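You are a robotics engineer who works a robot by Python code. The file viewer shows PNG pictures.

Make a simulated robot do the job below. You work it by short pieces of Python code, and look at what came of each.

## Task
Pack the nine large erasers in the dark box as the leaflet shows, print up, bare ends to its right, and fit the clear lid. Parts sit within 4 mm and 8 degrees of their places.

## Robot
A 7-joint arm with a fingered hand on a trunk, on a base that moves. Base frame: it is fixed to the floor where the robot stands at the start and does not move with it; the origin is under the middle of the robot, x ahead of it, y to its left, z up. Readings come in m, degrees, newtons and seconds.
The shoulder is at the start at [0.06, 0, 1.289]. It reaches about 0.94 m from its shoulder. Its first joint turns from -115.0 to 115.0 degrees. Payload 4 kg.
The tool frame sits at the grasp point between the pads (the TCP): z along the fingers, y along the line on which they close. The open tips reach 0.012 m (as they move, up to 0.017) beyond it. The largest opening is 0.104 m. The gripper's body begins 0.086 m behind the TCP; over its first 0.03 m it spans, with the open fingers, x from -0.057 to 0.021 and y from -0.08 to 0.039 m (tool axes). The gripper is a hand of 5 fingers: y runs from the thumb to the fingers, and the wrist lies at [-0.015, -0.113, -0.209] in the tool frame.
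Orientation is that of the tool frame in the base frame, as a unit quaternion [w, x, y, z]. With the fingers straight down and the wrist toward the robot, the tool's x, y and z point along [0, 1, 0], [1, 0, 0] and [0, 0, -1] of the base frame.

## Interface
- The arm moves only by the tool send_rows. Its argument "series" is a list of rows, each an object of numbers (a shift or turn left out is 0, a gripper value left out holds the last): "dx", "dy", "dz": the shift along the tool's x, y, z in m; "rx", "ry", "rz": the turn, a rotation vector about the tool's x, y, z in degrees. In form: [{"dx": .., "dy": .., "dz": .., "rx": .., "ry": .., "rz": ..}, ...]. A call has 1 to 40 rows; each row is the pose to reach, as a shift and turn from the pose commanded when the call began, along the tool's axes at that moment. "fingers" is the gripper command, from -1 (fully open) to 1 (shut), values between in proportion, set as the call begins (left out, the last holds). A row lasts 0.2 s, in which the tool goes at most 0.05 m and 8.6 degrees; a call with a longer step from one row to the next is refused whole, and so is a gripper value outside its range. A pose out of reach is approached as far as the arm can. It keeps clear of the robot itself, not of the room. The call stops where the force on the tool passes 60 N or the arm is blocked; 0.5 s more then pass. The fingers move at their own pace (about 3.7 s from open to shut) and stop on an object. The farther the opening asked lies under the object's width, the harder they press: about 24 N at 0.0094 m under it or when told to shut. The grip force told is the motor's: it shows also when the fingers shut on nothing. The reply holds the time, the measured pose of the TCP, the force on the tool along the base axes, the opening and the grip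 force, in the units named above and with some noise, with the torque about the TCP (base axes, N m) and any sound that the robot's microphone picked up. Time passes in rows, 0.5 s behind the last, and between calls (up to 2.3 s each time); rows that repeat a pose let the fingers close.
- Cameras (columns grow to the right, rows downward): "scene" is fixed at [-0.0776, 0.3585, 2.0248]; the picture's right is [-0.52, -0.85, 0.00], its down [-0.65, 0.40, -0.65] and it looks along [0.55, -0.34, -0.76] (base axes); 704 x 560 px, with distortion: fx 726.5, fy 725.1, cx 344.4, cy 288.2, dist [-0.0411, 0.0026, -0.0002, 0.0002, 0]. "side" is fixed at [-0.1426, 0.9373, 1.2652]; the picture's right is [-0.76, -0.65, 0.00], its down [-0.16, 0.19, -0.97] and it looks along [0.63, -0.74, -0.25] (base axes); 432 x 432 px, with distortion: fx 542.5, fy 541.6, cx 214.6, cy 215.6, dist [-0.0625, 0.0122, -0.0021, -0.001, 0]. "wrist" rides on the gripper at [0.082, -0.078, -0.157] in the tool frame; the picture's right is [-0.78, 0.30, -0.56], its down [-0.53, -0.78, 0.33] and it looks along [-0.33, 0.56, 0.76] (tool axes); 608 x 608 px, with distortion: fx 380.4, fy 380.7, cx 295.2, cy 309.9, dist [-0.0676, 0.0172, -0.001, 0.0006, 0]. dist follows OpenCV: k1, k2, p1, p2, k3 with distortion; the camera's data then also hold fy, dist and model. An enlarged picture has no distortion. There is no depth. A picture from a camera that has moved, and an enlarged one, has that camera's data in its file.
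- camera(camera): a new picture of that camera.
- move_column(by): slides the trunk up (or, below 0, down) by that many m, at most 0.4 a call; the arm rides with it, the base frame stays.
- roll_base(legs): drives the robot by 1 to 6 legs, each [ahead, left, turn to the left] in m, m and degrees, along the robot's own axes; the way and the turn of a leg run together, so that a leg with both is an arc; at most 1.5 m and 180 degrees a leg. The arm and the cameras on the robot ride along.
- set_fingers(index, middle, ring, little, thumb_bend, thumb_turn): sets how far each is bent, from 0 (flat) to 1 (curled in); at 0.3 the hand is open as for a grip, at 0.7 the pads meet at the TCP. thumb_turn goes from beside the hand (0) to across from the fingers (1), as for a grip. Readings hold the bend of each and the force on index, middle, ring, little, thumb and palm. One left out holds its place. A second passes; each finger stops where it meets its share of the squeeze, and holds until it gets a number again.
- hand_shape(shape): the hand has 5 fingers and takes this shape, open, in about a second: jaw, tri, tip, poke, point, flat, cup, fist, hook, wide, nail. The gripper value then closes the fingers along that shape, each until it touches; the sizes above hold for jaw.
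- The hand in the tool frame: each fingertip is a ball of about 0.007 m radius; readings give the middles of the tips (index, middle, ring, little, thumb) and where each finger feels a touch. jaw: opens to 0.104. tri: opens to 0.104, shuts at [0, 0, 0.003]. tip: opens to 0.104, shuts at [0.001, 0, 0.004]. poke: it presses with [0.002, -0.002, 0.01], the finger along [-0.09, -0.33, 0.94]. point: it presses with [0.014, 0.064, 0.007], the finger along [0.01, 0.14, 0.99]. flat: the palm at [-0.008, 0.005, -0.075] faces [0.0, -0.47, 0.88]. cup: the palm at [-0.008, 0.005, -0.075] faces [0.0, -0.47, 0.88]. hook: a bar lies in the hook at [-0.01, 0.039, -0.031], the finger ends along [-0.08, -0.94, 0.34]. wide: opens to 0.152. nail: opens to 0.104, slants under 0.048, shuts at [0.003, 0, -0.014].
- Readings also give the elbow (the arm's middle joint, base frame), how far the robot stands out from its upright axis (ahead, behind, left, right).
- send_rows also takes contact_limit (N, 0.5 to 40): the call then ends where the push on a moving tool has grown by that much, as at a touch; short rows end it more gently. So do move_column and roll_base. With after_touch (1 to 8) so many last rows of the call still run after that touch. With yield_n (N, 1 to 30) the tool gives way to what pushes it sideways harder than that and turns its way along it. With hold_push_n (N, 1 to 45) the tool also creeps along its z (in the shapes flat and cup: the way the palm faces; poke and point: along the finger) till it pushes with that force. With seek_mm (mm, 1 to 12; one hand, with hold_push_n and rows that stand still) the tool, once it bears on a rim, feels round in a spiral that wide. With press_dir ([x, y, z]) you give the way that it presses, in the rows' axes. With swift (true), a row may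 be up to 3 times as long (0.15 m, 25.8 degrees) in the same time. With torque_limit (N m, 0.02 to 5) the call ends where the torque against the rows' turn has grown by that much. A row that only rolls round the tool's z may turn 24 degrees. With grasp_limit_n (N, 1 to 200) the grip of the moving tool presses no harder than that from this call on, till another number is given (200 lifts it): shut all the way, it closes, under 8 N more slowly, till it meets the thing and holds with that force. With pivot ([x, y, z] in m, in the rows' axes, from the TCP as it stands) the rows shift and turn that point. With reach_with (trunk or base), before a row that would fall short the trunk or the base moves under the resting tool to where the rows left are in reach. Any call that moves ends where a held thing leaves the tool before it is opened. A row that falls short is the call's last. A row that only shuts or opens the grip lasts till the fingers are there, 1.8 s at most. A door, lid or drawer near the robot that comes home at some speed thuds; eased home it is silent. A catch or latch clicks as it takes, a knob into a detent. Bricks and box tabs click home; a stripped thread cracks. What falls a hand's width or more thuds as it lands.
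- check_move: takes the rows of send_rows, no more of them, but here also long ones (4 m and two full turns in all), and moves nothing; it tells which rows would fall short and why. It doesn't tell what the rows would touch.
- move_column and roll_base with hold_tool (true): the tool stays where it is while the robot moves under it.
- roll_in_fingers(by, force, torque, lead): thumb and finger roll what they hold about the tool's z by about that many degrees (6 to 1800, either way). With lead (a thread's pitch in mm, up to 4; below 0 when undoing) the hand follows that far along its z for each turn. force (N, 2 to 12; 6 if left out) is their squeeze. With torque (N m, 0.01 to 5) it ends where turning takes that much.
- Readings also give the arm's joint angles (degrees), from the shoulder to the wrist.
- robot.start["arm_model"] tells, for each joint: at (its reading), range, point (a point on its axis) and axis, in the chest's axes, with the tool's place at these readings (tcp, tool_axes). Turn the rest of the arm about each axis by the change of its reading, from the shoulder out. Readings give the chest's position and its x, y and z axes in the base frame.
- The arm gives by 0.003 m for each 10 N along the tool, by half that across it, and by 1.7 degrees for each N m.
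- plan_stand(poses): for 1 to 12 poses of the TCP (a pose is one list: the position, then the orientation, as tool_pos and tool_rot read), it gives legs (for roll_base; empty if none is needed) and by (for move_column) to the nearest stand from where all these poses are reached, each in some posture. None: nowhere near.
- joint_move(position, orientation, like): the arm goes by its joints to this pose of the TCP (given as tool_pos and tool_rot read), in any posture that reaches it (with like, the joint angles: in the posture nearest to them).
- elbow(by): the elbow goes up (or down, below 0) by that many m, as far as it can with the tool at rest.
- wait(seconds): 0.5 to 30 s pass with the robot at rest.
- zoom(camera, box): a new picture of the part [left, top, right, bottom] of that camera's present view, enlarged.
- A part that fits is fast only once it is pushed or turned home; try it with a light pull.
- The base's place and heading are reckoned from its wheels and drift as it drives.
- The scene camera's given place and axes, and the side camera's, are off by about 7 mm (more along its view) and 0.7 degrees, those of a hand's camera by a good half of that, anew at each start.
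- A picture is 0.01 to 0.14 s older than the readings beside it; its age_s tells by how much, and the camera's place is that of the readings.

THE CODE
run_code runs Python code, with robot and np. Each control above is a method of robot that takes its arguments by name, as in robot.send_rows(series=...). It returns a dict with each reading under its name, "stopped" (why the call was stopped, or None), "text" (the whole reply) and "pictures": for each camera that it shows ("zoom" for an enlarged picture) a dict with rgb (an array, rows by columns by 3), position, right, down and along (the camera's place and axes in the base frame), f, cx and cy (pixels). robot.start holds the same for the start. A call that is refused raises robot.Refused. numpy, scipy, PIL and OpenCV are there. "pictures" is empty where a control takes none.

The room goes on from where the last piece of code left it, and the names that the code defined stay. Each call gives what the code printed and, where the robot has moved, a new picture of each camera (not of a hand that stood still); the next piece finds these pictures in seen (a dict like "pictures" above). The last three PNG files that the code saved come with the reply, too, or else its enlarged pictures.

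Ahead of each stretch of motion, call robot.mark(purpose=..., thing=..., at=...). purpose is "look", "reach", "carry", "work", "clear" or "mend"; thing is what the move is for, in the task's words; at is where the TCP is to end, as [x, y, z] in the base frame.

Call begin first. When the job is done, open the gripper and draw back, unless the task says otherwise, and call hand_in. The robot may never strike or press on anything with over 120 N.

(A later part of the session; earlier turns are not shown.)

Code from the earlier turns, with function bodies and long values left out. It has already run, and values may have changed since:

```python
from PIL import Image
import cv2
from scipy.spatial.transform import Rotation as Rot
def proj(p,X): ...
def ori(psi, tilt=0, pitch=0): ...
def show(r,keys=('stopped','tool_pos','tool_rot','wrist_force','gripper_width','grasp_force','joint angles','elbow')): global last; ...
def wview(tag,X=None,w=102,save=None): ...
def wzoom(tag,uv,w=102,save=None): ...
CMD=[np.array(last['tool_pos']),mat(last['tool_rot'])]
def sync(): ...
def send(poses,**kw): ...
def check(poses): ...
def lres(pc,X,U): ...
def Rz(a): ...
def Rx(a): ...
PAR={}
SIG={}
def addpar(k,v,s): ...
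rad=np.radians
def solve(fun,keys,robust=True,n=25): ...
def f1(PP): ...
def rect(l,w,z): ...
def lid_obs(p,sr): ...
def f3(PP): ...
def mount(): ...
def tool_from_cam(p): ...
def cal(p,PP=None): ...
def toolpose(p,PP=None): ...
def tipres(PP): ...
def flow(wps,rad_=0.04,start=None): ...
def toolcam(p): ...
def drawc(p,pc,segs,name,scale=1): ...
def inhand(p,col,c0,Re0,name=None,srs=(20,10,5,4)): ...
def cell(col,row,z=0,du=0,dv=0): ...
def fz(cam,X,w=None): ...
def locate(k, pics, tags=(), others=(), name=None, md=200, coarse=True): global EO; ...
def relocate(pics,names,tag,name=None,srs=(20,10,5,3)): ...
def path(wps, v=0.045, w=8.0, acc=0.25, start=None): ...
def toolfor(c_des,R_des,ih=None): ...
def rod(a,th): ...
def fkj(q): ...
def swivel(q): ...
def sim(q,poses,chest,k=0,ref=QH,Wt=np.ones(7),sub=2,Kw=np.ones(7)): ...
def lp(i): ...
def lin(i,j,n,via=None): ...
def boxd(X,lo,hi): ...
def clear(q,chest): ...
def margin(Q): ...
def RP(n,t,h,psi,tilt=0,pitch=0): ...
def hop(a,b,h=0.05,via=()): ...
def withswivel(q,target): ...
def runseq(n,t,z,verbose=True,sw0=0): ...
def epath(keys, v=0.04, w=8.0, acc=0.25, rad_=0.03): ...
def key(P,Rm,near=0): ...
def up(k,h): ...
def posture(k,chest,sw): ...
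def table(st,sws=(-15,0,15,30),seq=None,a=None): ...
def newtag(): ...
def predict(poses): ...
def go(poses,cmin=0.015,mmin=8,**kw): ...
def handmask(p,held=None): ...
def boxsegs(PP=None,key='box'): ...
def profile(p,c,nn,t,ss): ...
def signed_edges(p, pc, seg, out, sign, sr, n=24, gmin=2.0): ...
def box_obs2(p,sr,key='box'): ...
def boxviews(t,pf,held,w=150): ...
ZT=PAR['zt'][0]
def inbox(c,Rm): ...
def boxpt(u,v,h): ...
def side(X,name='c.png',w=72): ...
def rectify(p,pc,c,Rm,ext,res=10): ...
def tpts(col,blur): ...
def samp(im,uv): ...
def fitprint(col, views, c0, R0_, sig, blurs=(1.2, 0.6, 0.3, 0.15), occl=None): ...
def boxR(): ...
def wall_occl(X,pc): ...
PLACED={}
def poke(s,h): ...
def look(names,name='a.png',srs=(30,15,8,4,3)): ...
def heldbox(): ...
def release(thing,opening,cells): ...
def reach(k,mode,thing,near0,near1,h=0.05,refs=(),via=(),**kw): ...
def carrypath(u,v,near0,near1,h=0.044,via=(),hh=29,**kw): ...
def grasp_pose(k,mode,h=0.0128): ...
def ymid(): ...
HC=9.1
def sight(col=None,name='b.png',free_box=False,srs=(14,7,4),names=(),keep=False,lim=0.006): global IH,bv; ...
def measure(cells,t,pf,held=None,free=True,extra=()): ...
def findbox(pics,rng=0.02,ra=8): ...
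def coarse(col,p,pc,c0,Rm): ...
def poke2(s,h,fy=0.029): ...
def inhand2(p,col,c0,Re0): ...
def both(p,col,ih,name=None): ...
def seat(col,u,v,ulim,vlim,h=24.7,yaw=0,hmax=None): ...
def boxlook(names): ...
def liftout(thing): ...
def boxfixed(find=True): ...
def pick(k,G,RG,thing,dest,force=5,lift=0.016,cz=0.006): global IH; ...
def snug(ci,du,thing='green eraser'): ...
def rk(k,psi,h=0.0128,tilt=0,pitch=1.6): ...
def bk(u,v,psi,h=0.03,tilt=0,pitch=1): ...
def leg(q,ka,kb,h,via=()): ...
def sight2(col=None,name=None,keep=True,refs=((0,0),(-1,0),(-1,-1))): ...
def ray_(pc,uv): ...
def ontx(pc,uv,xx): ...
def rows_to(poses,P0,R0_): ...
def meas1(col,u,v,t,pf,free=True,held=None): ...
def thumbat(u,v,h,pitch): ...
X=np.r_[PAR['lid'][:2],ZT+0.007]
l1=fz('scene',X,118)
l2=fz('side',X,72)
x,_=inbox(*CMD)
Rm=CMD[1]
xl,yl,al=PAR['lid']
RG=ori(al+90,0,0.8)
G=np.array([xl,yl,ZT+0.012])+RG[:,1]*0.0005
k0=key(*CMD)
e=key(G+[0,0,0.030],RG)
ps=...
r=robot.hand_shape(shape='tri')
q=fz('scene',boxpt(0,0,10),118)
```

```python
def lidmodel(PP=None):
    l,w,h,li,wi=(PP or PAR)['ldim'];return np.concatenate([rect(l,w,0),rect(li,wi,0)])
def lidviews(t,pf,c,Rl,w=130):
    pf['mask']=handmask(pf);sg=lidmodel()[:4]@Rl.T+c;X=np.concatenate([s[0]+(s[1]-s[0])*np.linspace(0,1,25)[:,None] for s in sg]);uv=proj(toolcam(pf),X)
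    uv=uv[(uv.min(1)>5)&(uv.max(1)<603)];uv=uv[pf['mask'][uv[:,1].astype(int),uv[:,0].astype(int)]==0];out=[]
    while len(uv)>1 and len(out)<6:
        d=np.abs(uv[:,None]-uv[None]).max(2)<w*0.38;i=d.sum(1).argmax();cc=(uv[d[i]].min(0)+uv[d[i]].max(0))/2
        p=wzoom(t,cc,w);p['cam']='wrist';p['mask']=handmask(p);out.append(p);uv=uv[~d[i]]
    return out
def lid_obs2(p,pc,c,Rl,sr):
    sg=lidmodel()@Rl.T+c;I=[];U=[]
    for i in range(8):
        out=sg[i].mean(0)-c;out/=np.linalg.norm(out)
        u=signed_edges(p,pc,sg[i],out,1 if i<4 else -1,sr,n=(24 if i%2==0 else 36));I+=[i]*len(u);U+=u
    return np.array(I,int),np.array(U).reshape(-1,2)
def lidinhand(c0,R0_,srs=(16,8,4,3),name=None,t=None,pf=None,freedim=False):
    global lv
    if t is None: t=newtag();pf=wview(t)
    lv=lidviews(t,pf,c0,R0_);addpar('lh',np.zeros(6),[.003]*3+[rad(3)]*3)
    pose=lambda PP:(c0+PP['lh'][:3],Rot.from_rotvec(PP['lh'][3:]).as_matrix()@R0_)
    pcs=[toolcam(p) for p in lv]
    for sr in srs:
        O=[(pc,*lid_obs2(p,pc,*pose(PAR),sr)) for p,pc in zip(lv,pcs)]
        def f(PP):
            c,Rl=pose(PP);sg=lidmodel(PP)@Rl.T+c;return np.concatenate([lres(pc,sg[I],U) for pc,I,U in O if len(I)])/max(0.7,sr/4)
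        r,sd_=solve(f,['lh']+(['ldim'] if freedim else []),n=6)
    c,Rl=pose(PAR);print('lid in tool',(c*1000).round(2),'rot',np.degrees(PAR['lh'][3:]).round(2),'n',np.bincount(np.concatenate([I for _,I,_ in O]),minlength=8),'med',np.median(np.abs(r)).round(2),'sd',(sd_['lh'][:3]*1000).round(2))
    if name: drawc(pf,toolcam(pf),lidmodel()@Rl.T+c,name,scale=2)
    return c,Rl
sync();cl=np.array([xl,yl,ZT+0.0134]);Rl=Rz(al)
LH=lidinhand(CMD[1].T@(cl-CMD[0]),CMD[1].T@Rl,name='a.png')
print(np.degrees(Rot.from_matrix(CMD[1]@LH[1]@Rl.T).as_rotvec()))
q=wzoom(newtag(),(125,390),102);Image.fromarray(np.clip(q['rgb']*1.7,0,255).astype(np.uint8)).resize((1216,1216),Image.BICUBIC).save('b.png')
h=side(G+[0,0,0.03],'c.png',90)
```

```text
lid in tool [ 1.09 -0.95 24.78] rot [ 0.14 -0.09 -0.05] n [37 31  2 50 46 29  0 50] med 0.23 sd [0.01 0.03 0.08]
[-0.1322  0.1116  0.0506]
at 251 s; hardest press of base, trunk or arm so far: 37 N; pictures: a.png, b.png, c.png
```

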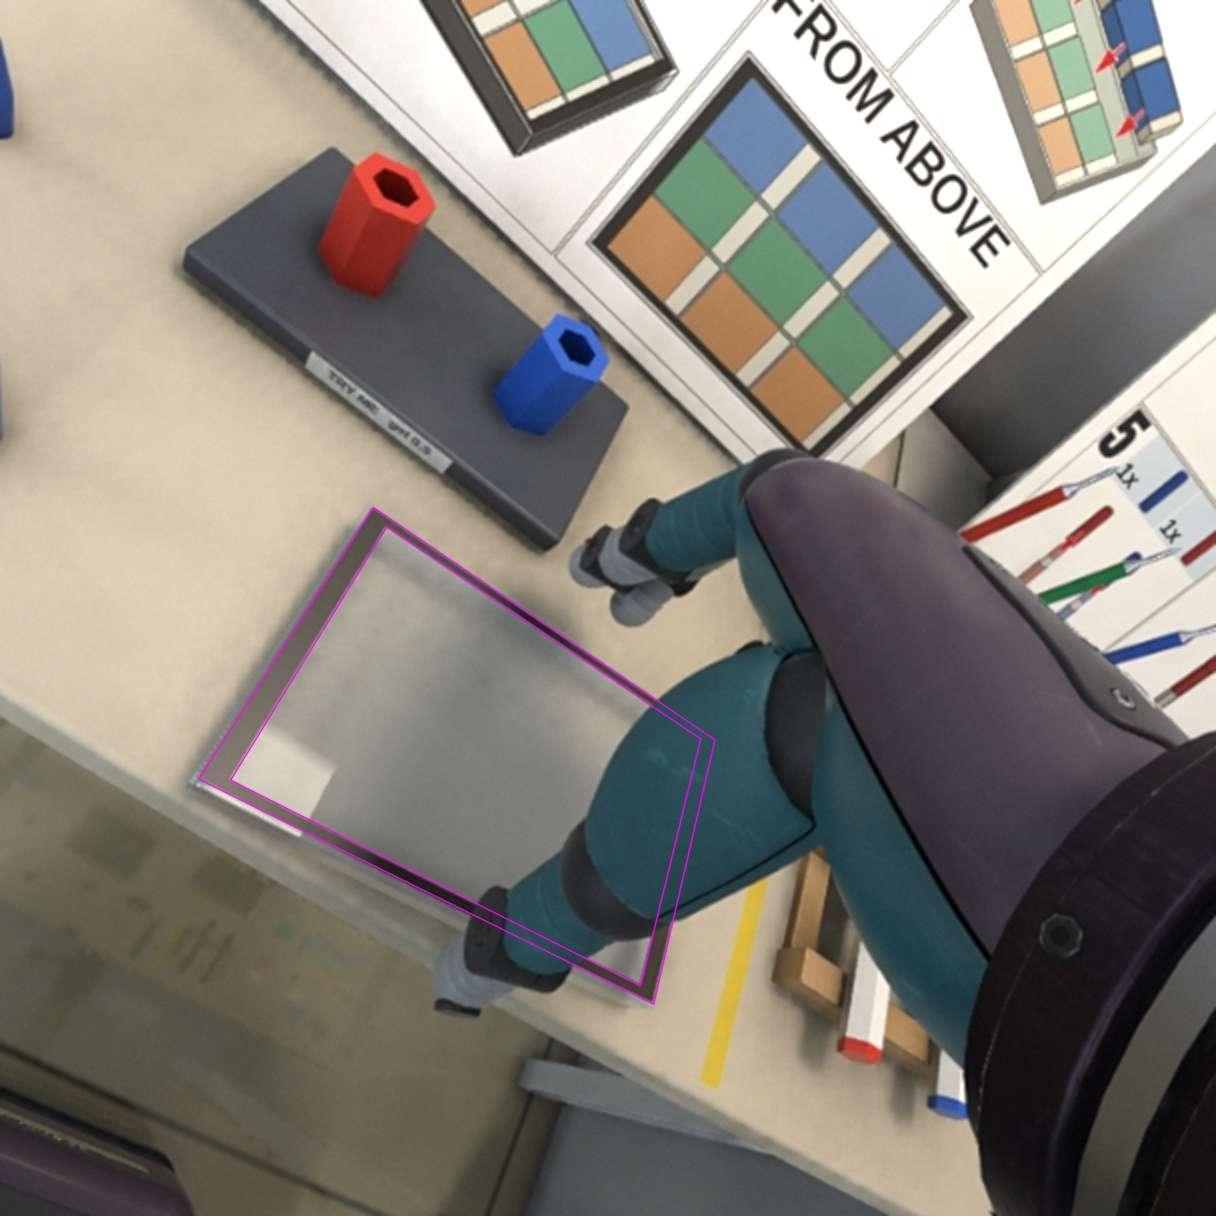

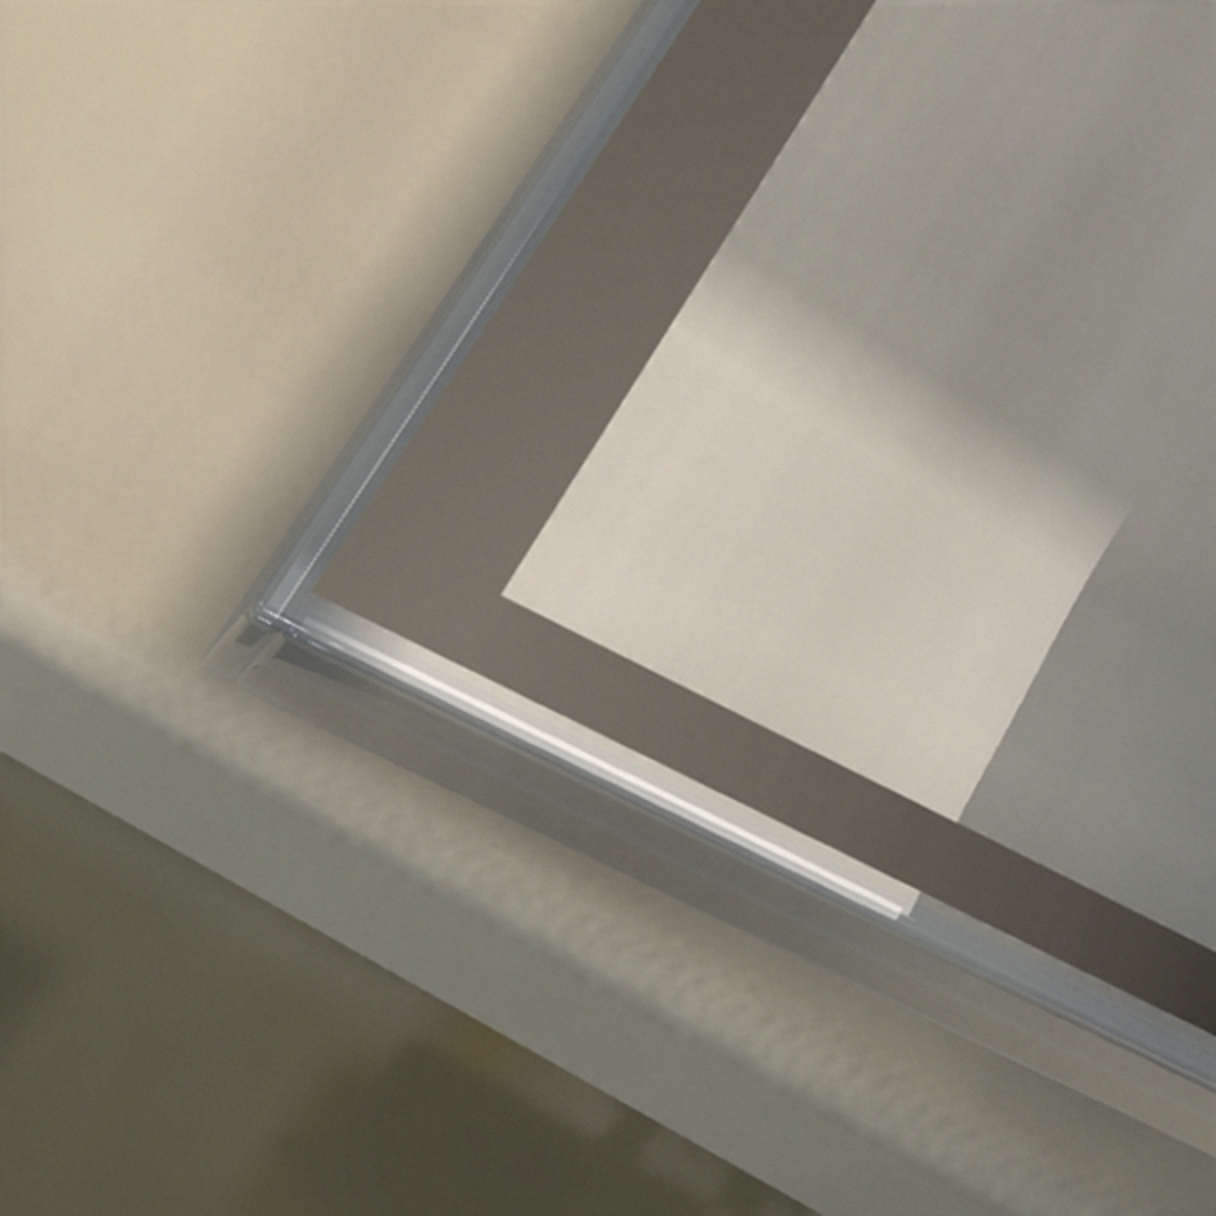

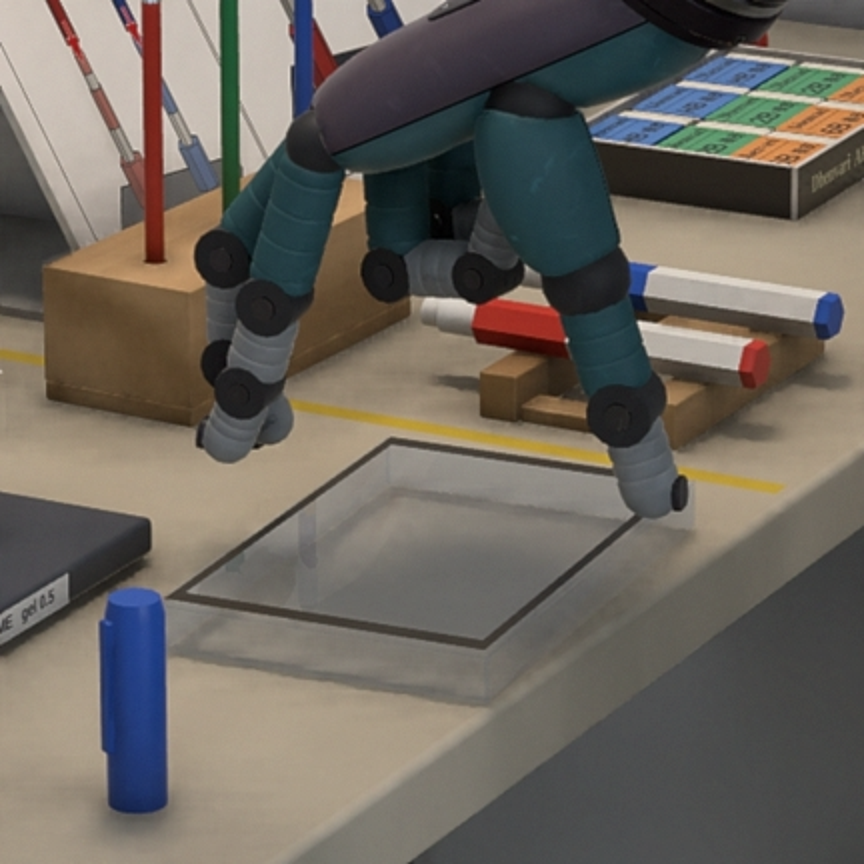

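```python
r=robot.camera(camera='wrist');print(r['text'][:900])
ps=path([(G,RG)],v=0.009,acc=0.5);predict(ps);check(ps)
for sw in (-1,):
    q=sim(last['joint angles'],ps,np.array(last['chest position']))[-1];l=key(G,RG);g=bk(0,0,0.5,h=0.034)
    for via in ([(0.70,-0.42,0.078,1,0,1)],[(0.695,-0.22,0.078,3,0,1),(0.705,-0.44,0.078,1,0,1)]):
        leg(q,l,g,0.07,via=via)
```

```text
taken
model: rows 4 clear (0.112, 'table-flange') margin (15, 2) swivel -1 -> 0 min -1 [-20.   0. -19. 128.   8.  14. -10.]
check: every row is in reach
   clear (0.089, 'frame-wrist') margin (12, 2) swivel 0 -> 26 [ 25.  43. -38.  73.  66.  60. -80.]
   clear (0.089, 'frame-wrist') margin (13, 2) swivel 0 -> 23 [ 27.  42. -34.  73.  63.  59. -79.]
at 251 s; hardest press of base, trunk or arm so far: 37 N; pictures: scene, wrist, side
```

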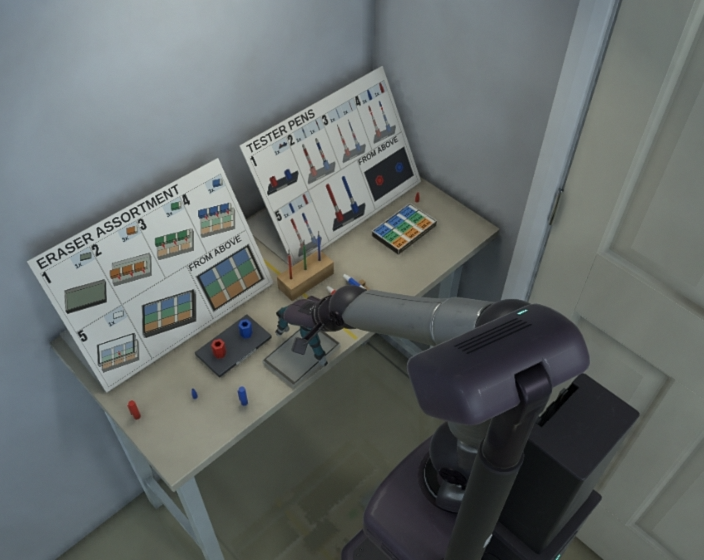

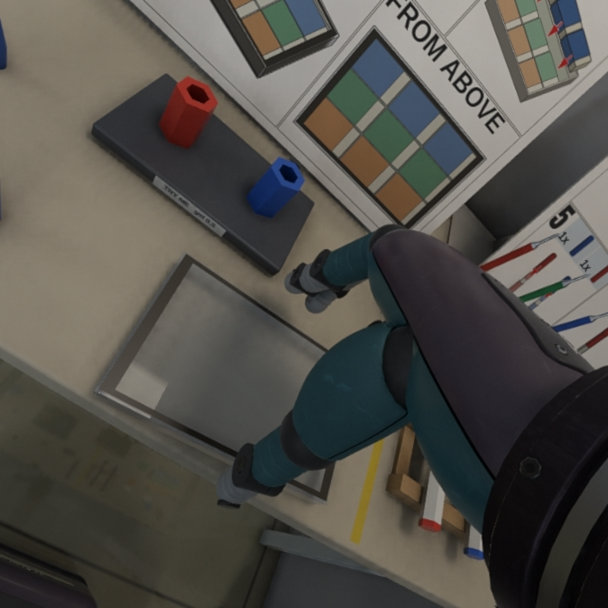

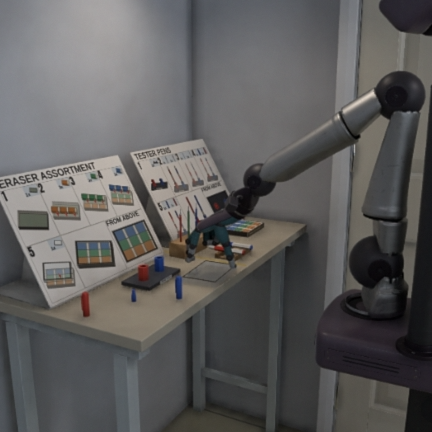

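```python
cl=CMD[0]+CMD[1]@LH[0];Rl=CMD[1]@LH[1]
G=cl-RG@np.array([0,-0.003,0.0003])
r=send(path([(G+[0,0,0.016],RG),(G,RG)],v=0.008,acc=0.5),fingers=-1)
LH=lidinhand(RG.T@(cl-G),RG.T@Rl)
h=side(G+[0,0,0.02],'c.png',72)
```

```text
{'stopped': None, 'tool_pos': [0.6776, -0.0107, 0.8158], 'tool_rot': [0.003, 0.598, 0.801, 0.007], 'wrist_force': [-0.3, -0.2, -0.2], 'gripper_width': 0.103, 'grasp_force': 0.1, 'joint angles': [-19.8, 0.0, -19.0, 128.1, 7.1, 14.2, -8.8], 'elbow': [0.3022, -0.127, 1.2398]}
  err mm [-1.7775  0.2288  1.5576] deg [ 0.2099  0.0115 -0.0792] tips [[0.0082, 0.0554, 0.0047], [-0.0087, 0.0586, 0.0038], [-0.0005, -0.0606, 0.0026]] [0.0, 0.1, 0.1, 0.0, 0.1, 0.1]
lid in tool [-0.82 -2.27  1.4 ] rot [-0.01 -0.08 -0.05] n [39 30  9 46 44 29  7 46] med 0.25 sd [0.01 0.02 0.04]
at 252 s; hardest press of base, trunk or arm so far: 37 N; pictures: scene, wrist, side, c.png
```

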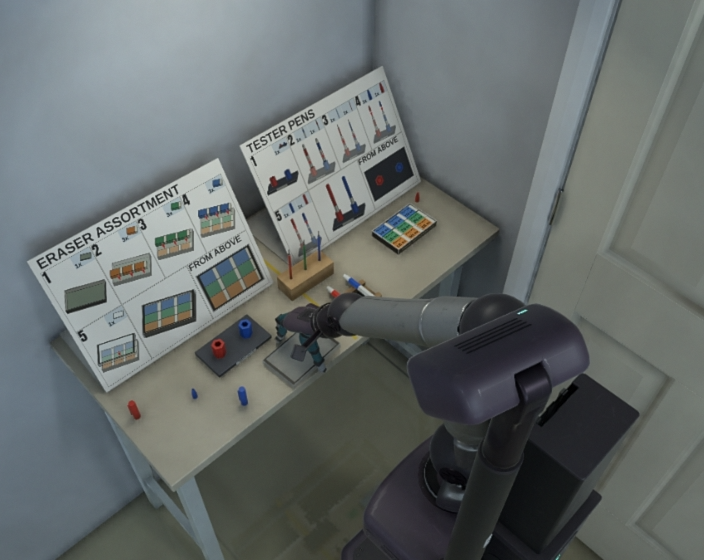

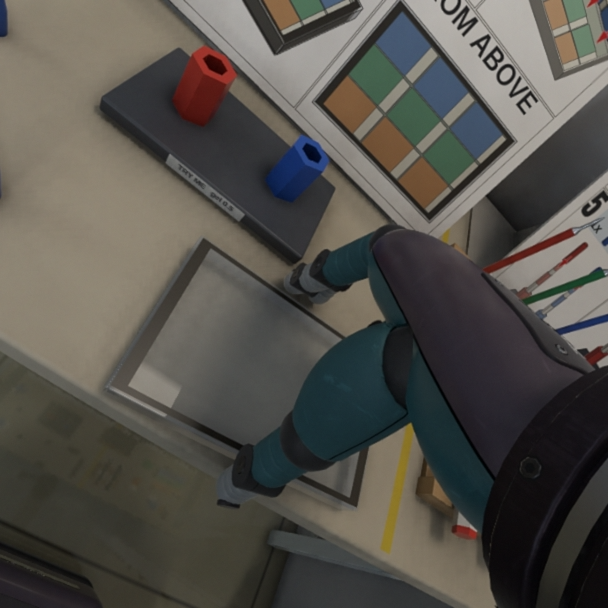

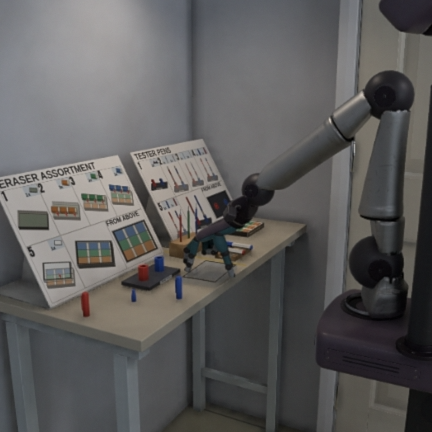

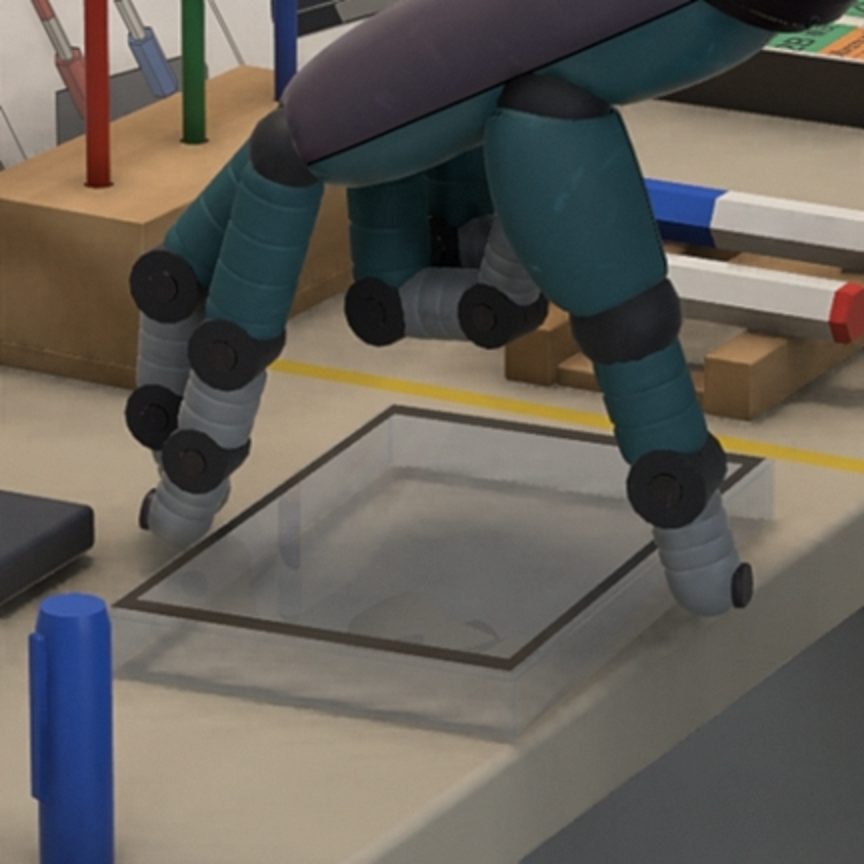

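```python
d=LH[0]-np.array([0,-0.0012,-0.0013])
r=send(path([(CMD[0]+RG@d,RG)],v=0.005,acc=0.5))
LH=lidinhand(LH[0]-d,LH[1],srs=(10,5,3))
if LH[0][2]<-0.0003:
    r=send([tuple(CMD)]*2,fingers=1,grasp_limit_n=7)
    if r['grasp_force']<4: r=send([tuple(CMD)]*2)
    print('touch',r.get('touch'));LH=lidinhand(*LH,srs=(14,7,4,3))
    robot.mark(purpose='carry',thing='clear lid',at=list(map(float,boxpt(0,0,18))))
    r=send(path([(CMD[0]+[0,0,0.012],RG)],v=0.006,acc=0.5));print('touch',r.get('touch'))
    LH=lidinhand(*LH,srs=(14,7,4,3),name='a.png')
h=side(G+[0,0,0.02],'c.png',72)
```

```text
{'stopped': None, 'tool_pos': [0.6766, -0.0109, 0.8121], 'tool_rot': [0.002, 0.598, 0.801, 0.006], 'wrist_force': [0.6, 0.8, -0.3], 'gripper_width': 0.103, 'grasp_force': 0.0, 'joint angles': [-19.8, 0.1, -19.0, 128.6, 7.7, 13.6, -9.5], 'elbow': [0.3022, -0.127, 1.2398]}
  err mm [-2.0242  1.1048  0.5709] deg [ 0.1865  0.1719 -0.079 ] tips [[0.0082, 0.0554, 0.0047], [-0.0087, 0.0586, 0.0038], [-0.0005, -0.0606, 0.0026]] [0.1, 0.0, 0.0, 0.1, 0.0, 0.0]
lid in tool [-0.92 -0.61 -1.24] rot [-0.02 -0.02  0.03] n [40 30  8 37 46 29  7 43] med 0.27 sd [0.01 0.02 0.04]
{'stopped': None, 'tool_pos': [0.6766, -0.0111, 0.812], 'tool_rot': [0.002, 0.598, 0.801, 0.006], 'wrist_force': [-1.1, 0.2, -0.3], 'gripper_width': 0.0896, 'grasp_force': 6.5, 'joint angles': [-19.8, 0.1, -19.0, 128.6, 7.8, 13.6, -9.5], 'elbow': [0.3022, -0.127, 1.2398]}
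  err mm [-2.0242  0.9048  0.4709] deg [ 0.1865  0.1719 -0.079 ] tips [[0.0082, 0.0504, 0.005], [-0.0098, 0.0487, 0.004], [0.0011, -0.051, 0.0046]] [0.7, 4.3, 0.0, 0.1, 5.1, 0.0]
touch [[0.0087, 0.0448, 0.0002], [-0.0089, 0.0447, 0.0042], None, None, [0.001, -0.0449, -0.0008]]
lid in tool [-0.55 -0.48 -1.74] rot [0.13 0.25 0.26] n [34 34  8 25 39 30  7 23] med 0.3 sd [0.01 0.02 0.04]
{'stopped': None, 'tool_pos': [0.6753, -0.0107, 0.8253], 'tool_rot': [0.003, 0.598, 0.802, 0.007], 'wrist_force': [0.6, 0.3, -0.3], 'gripper_width': 0.0892, 'grasp_force': 6.4, 'joint angles': [-19.7, -1.7, -18.5, 127.4, 4.1, 16.4, -6.0], 'elbow': [0.2942, -0.1324, 1.2407]}
  err mm [-3.3242  1.3048  1.7709] deg [ 0.2091  0.012  -0.0107] tips [[0.0082, 0.0504, 0.005], [-0.0098, 0.0487, 0.004], [0.0007, -0.0509, 0.003]] [0.9, 4.4, 0.0, 0.1, 5.2, 0.0]
touch [[0.0092, 0.0445, -0.0001], [-0.0084, 0.0435, 0.0035], None, None, [-0.0002, -0.0449, -0.001]]
lid in tool [-0.81 -0.48 -1.84] rot [ 0.04  1.21 -0.18] n [35 31  8 23 39 30  7 21] med 0.25 sd [0.01 0.02 0.04]
at 256 s; hardest press of base, trunk or arm so far: 37 N; pictures: scene, wrist, side, a.png, c.png
```

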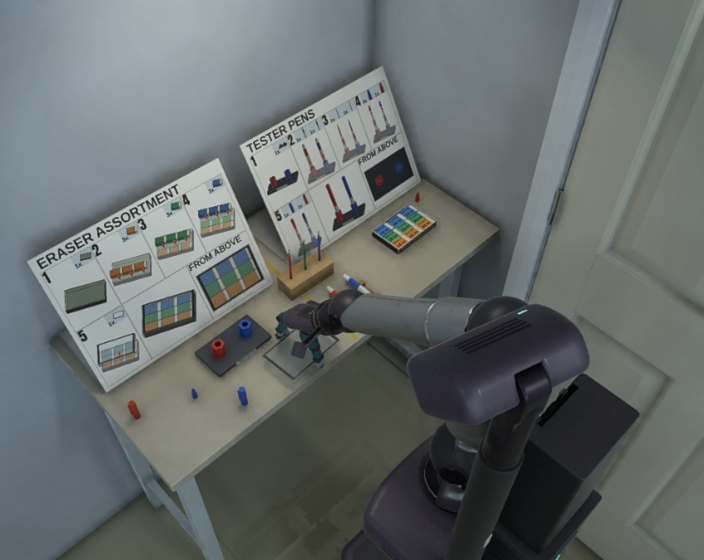

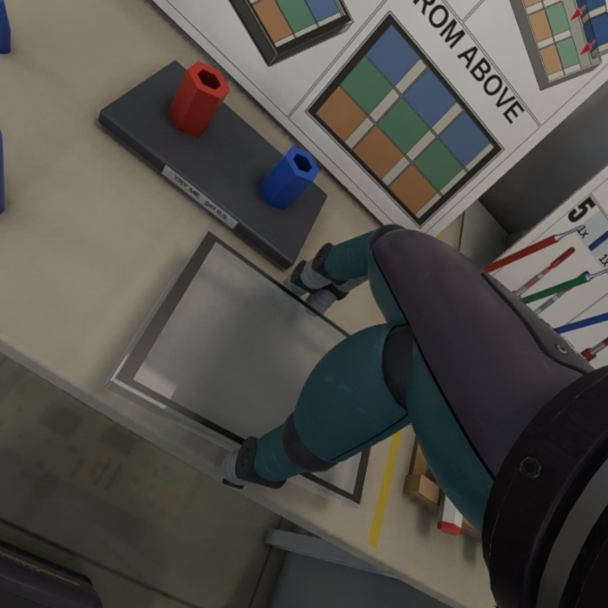

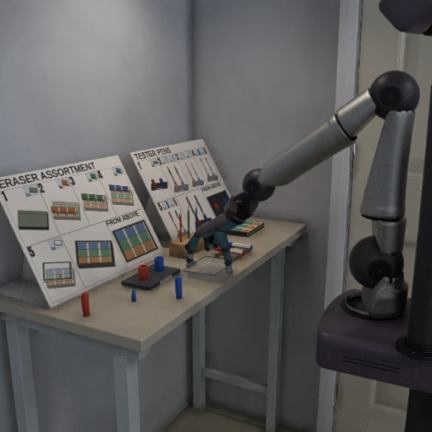

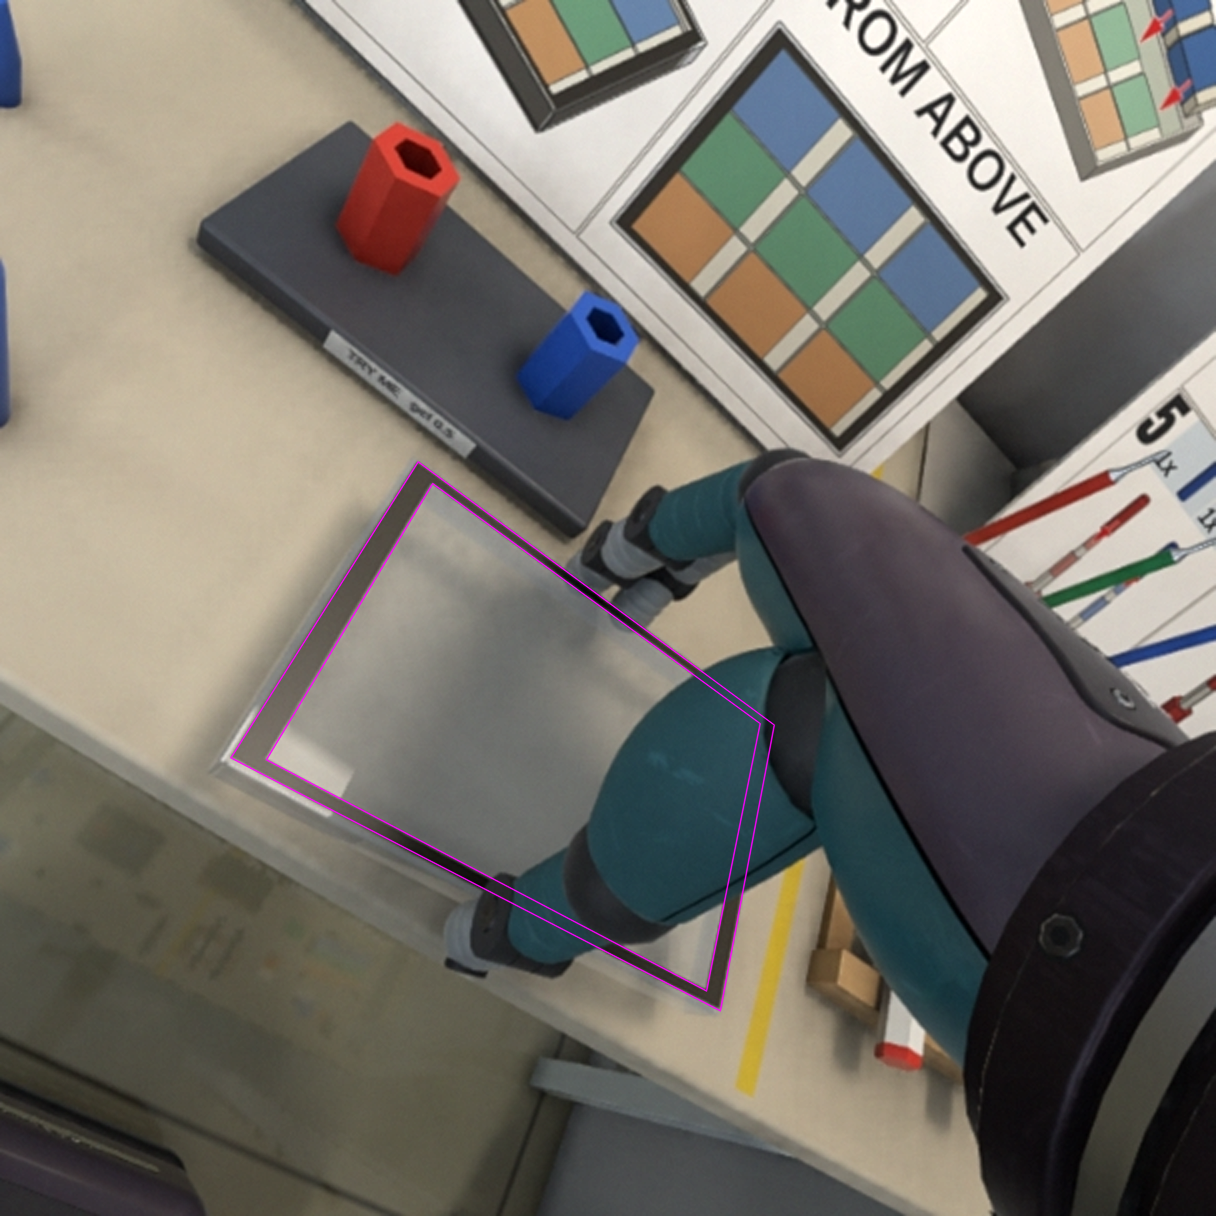

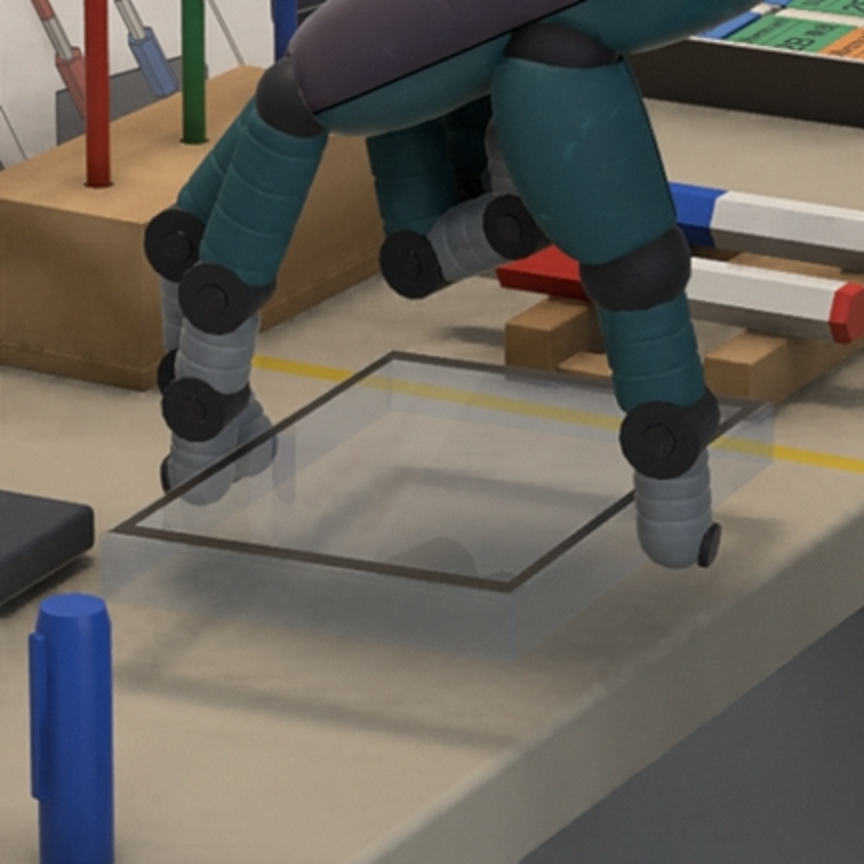

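```python
Ry_=lambda a:Rot.from_euler('y',a,degrees=True).as_matrix()
def lidtool(u,v,hb,a=0,b=0,yaw=0):
    # pose of the tool that puts the middle of the lid's lower edge at (u,v,hb) in the box frame; a: front low, b: left low
    Rl=boxR()@Rz(yaw)@Rx(a)@Ry_(-b);return toolfor(boxpt(u,v,hb)+Rl[:,2]*0.0134,Rl,LH)
def heldlid():
    Rl=CMD[1]@LH[1];return inbox(CMD[0]+CMD[1]@LH[0]-Rl[:,2]*0.0134,Rl)
sync();k0=key(*CMD);k1=key(*lidtool(-1,-1,28,1.8,1.1));print(k1)
ps=epath([k0,up(k0,0.075),(0.682,-0.25,0.078,3,0,1),(0.692,-0.43,0.076,1.5,0,1.5),up(k1,0.058),k1],v=0.025,w=7,acc=0.2,rad_=0.02)
r=go(ps);print('touch',r.get('touch'))
t=newtag();pf=wview(t);LH=lidinhand(*LH,srs=(14,7,4,3),name='a.png',t=t,pf=pf)
h=side(boxpt(0,0,20),'c.png',72)
```

```text
[ 0.7507 -0.5714  0.0395  0.5238  2.3619  2.8959]
model: rows 24 clear (0.085, 'frame-wrist') margin (12, 2) swivel -1 -> 23 min -2 [ 25.  40. -36.  76.  65.  56. -83.]
check: every row is in reach
{'stopped': None, 'tool_pos': [0.861, -0.3911, 0.8386], 'tool_rot': [0.032, 0.617, 0.786, 0.007], 'wrist_force': [0.0, -0.1, -0.4], 'gripper_width': 0.0892, 'grasp_force': 6.6, 'joint angles': [24.8, 40.7, -37.2, 75.6, 66.3, 57.3, -83.2], 'elbow': [0.5267, -0.1728, 1.1562]}
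  err mm [ 1.6658 -1.6996 -1.0087] deg [-0.0294 -0.0067  0.3722] tips [[0.0082, 0.0504, 0.005], [-0.0098, 0.0487, 0.004], [0.0007, -0.0509, 0.003]] [0.8, 4.4, 0.0, 0.0, 5.2, 0.0]
touch [[0.0089, 0.0457, -0.001], [-0.0087, 0.0439, 0.0037], None, None, [0.0004, -0.0448, -0.0009]]
lid in tool [-0.78 -0.47 -1.85] rot [-0.02 -0.03  0.03] n [34 28  8 25 34 27  7 23] med 0.32 sd [0.01 0.02 0.05]
at 262 s; hardest press of base, trunk or arm so far: 37 N; pictures: scene, wrist, side, a.png, c.png
```

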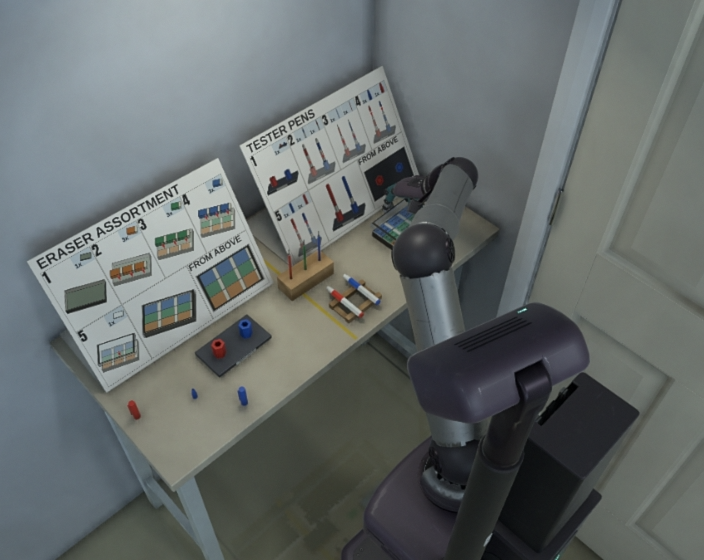

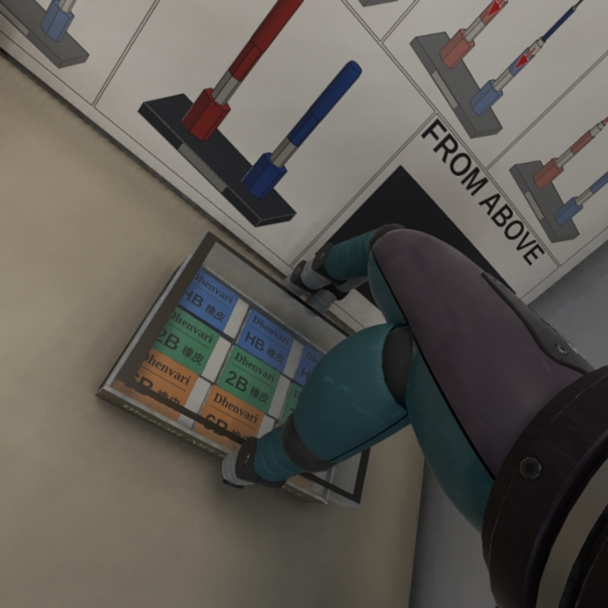

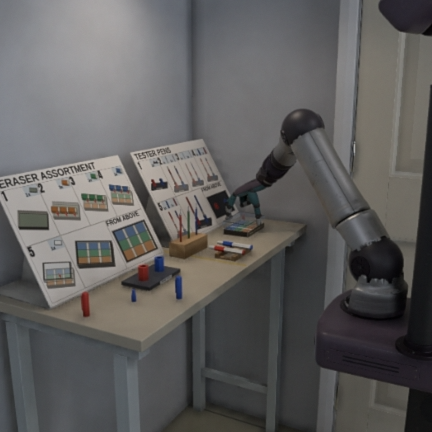

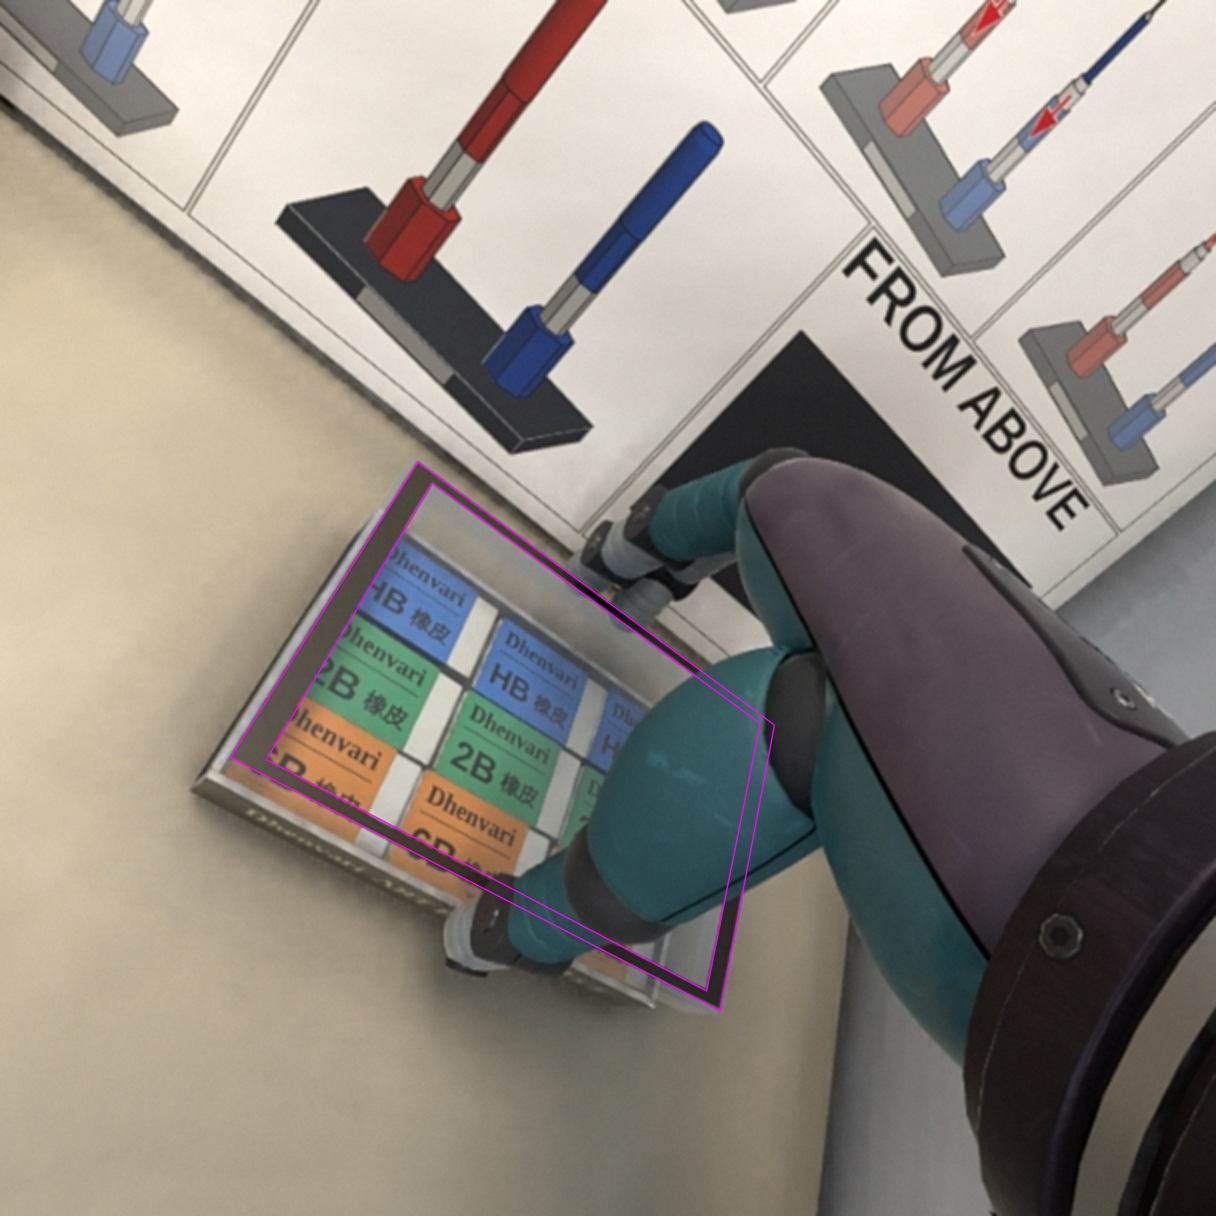

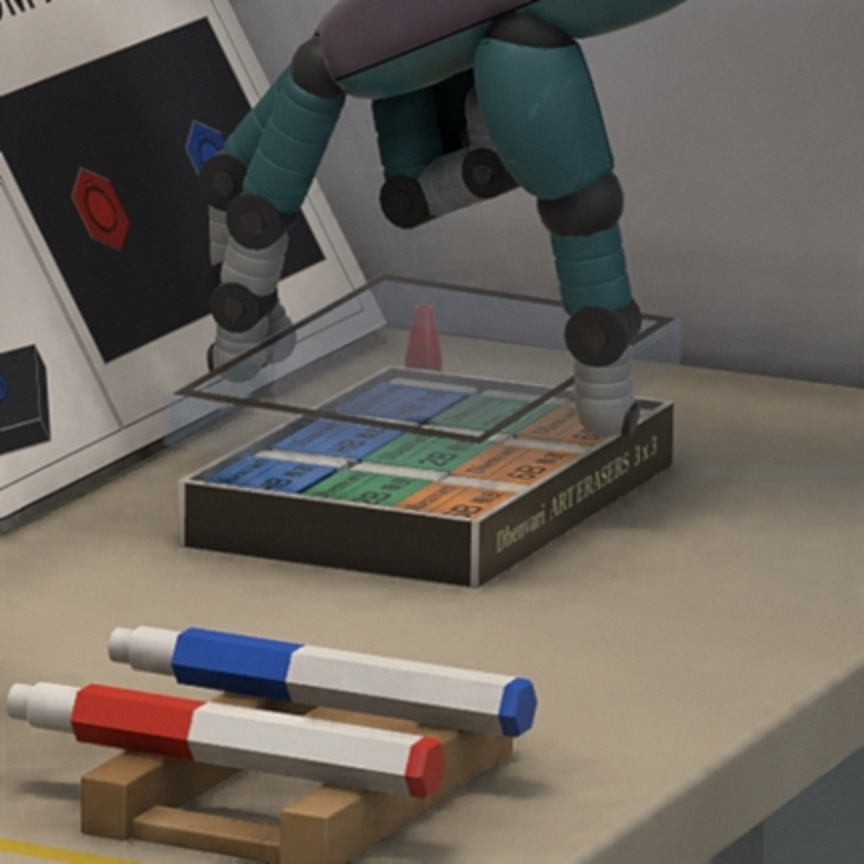

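```python
def framemask(p):
    m=handmask(p);pc=toolcam(p);l,w,h,li,wi=PAR['ldim'];f=np.zeros_like(m)
    for (a,b),val in (((l+0.006,w+0.006),1),((li-0.002,wi-0.002),0)):
        cv2.fillPoly(f,[proj(pc,rect(a,b,0)[:,0]@LH[1].T+LH[0]).astype(np.int32)],val)
    return m|f
def printsight(t,pf,cells=((-1,-1),(0,-1),(-1,0),(0,0),(-1,1),(0,1)),init=True,blurs=(0.8,0.4,0.2)):
    pics=[];d=[]
    for cl_ in cells:
        u,v,a=PLACED[cl_];p=wzoom(t,proj(cal(pf),boxpt(u,v,16))[0],135);p['mask']=framemask(p);pics.append(p)
        if init:
            try:
                s_,du,dv,_=coarse('OGB'[cl_[1]+1],p,cal(p),boxpt(u,v,HC),boxR())
                if s_>0.45: d.append((du,dv))
            except Exception: pass
    if d: PAR[t][:3]-=boxR()@np.r_[np.median(d,0),0]/1000
    for b in blurs:
        D_=[]
        for cl_,p in zip(cells,pics):
            u,v,a=PLACED[cl_];X,val=tpts('OGB'[cl_[1]+1],b);X0=X;X=X@(boxR()@Rz(a)).T+boxpt(u,v,HC);pc=cal(p)
            pm=pc['f']*1e-3/np.linalg.norm(X[0]-pc['position']);im=cv2.GaussianBlur(p['rgb'].astype(np.float32),(0,0),max(0.4,b*pm*0.9));uv=proj(pc,X)
            m=(uv.min(1)>8)&(uv.max(1)<600);m[m]&=p['mask'][uv[m,1].astype(int),uv[m,0].astype(int)]==0;m&=wall_occl(X,pc);m&=np.arange(len(m))%3==0
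            if m.sum()>300: D_.append((im,p,X[m],X0[m],val[m]))
        def f(PP):
            o=[]
            for im,p,Xm,X0,vm in D_:
                s=samp(im,proj(cal(p,PP),Xm));g=np.c_[np.ones(len(Xm)),X0[:,:2]*50]
                A=(vm[:,:,None]*g[:,None,:]).reshape(-1,3);A=np.c_[A,np.tile(np.eye(3),(len(vm),1))];s=s.ravel();co=np.linalg.lstsq(A,s,rcond=None)[0];o.append((s-A@co)/(0.25*s.std()))
            return np.concatenate(o)/12
        r,sd_=solve(f,[t],robust=False,n=6);r,sd_=solve(f,[t],robust=False,n=3)
    P,Rm=toolpose(pf);print('print fit rms',round(float(np.sqrt((r**2).mean())*12),2),len(D_),'tag',(PAR[t]*1000).round(1),'tool-cmd',((P-CMD[0])*1000).round(1));CMD[0],CMD[1]=P,Rm
def lidsight(name=None):
    global LH
    t=newtag();SIG[t][:3]=0.006;SIG[t][5]=rad(1);pf=wview(t);LH=lidinhand(*LH,srs=(10,5,3),t=t,pf=pf);printsight(t,pf)
    x,rv=heldlid();print('LID in box',x.round(2),rv.round(2))
    if name: drawc(pf,cal(pf),boxsegs()[4:],name,scale=2)
    return t,pf
t,pf=lidsight('a.png')
q=wzoom(t,(120,385),102);drawc(q,cal(q),boxsegs()[4:],'b.png',scale=2)
```

```text
lid in tool [-0.78 -0.47 -1.85] rot [ 0.    0.01 -0.  ] n [34 28  8 25 35 27  7 23] med 0.31 sd [0.01 0.02 0.05]
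print fit rms 0.65 6 tag [ 1.7 -0.4  0.5  0.2 -1.8 -1.8] tool-cmd [ 2.6 -1.2 -0.3]
LID in box [ 0.71  1.27 27.73] [ 1.91 -1.19  0.23]
at 262 s; hardest press of base, trunk or arm so far: 37 N; pictures: a.png, b.png
```

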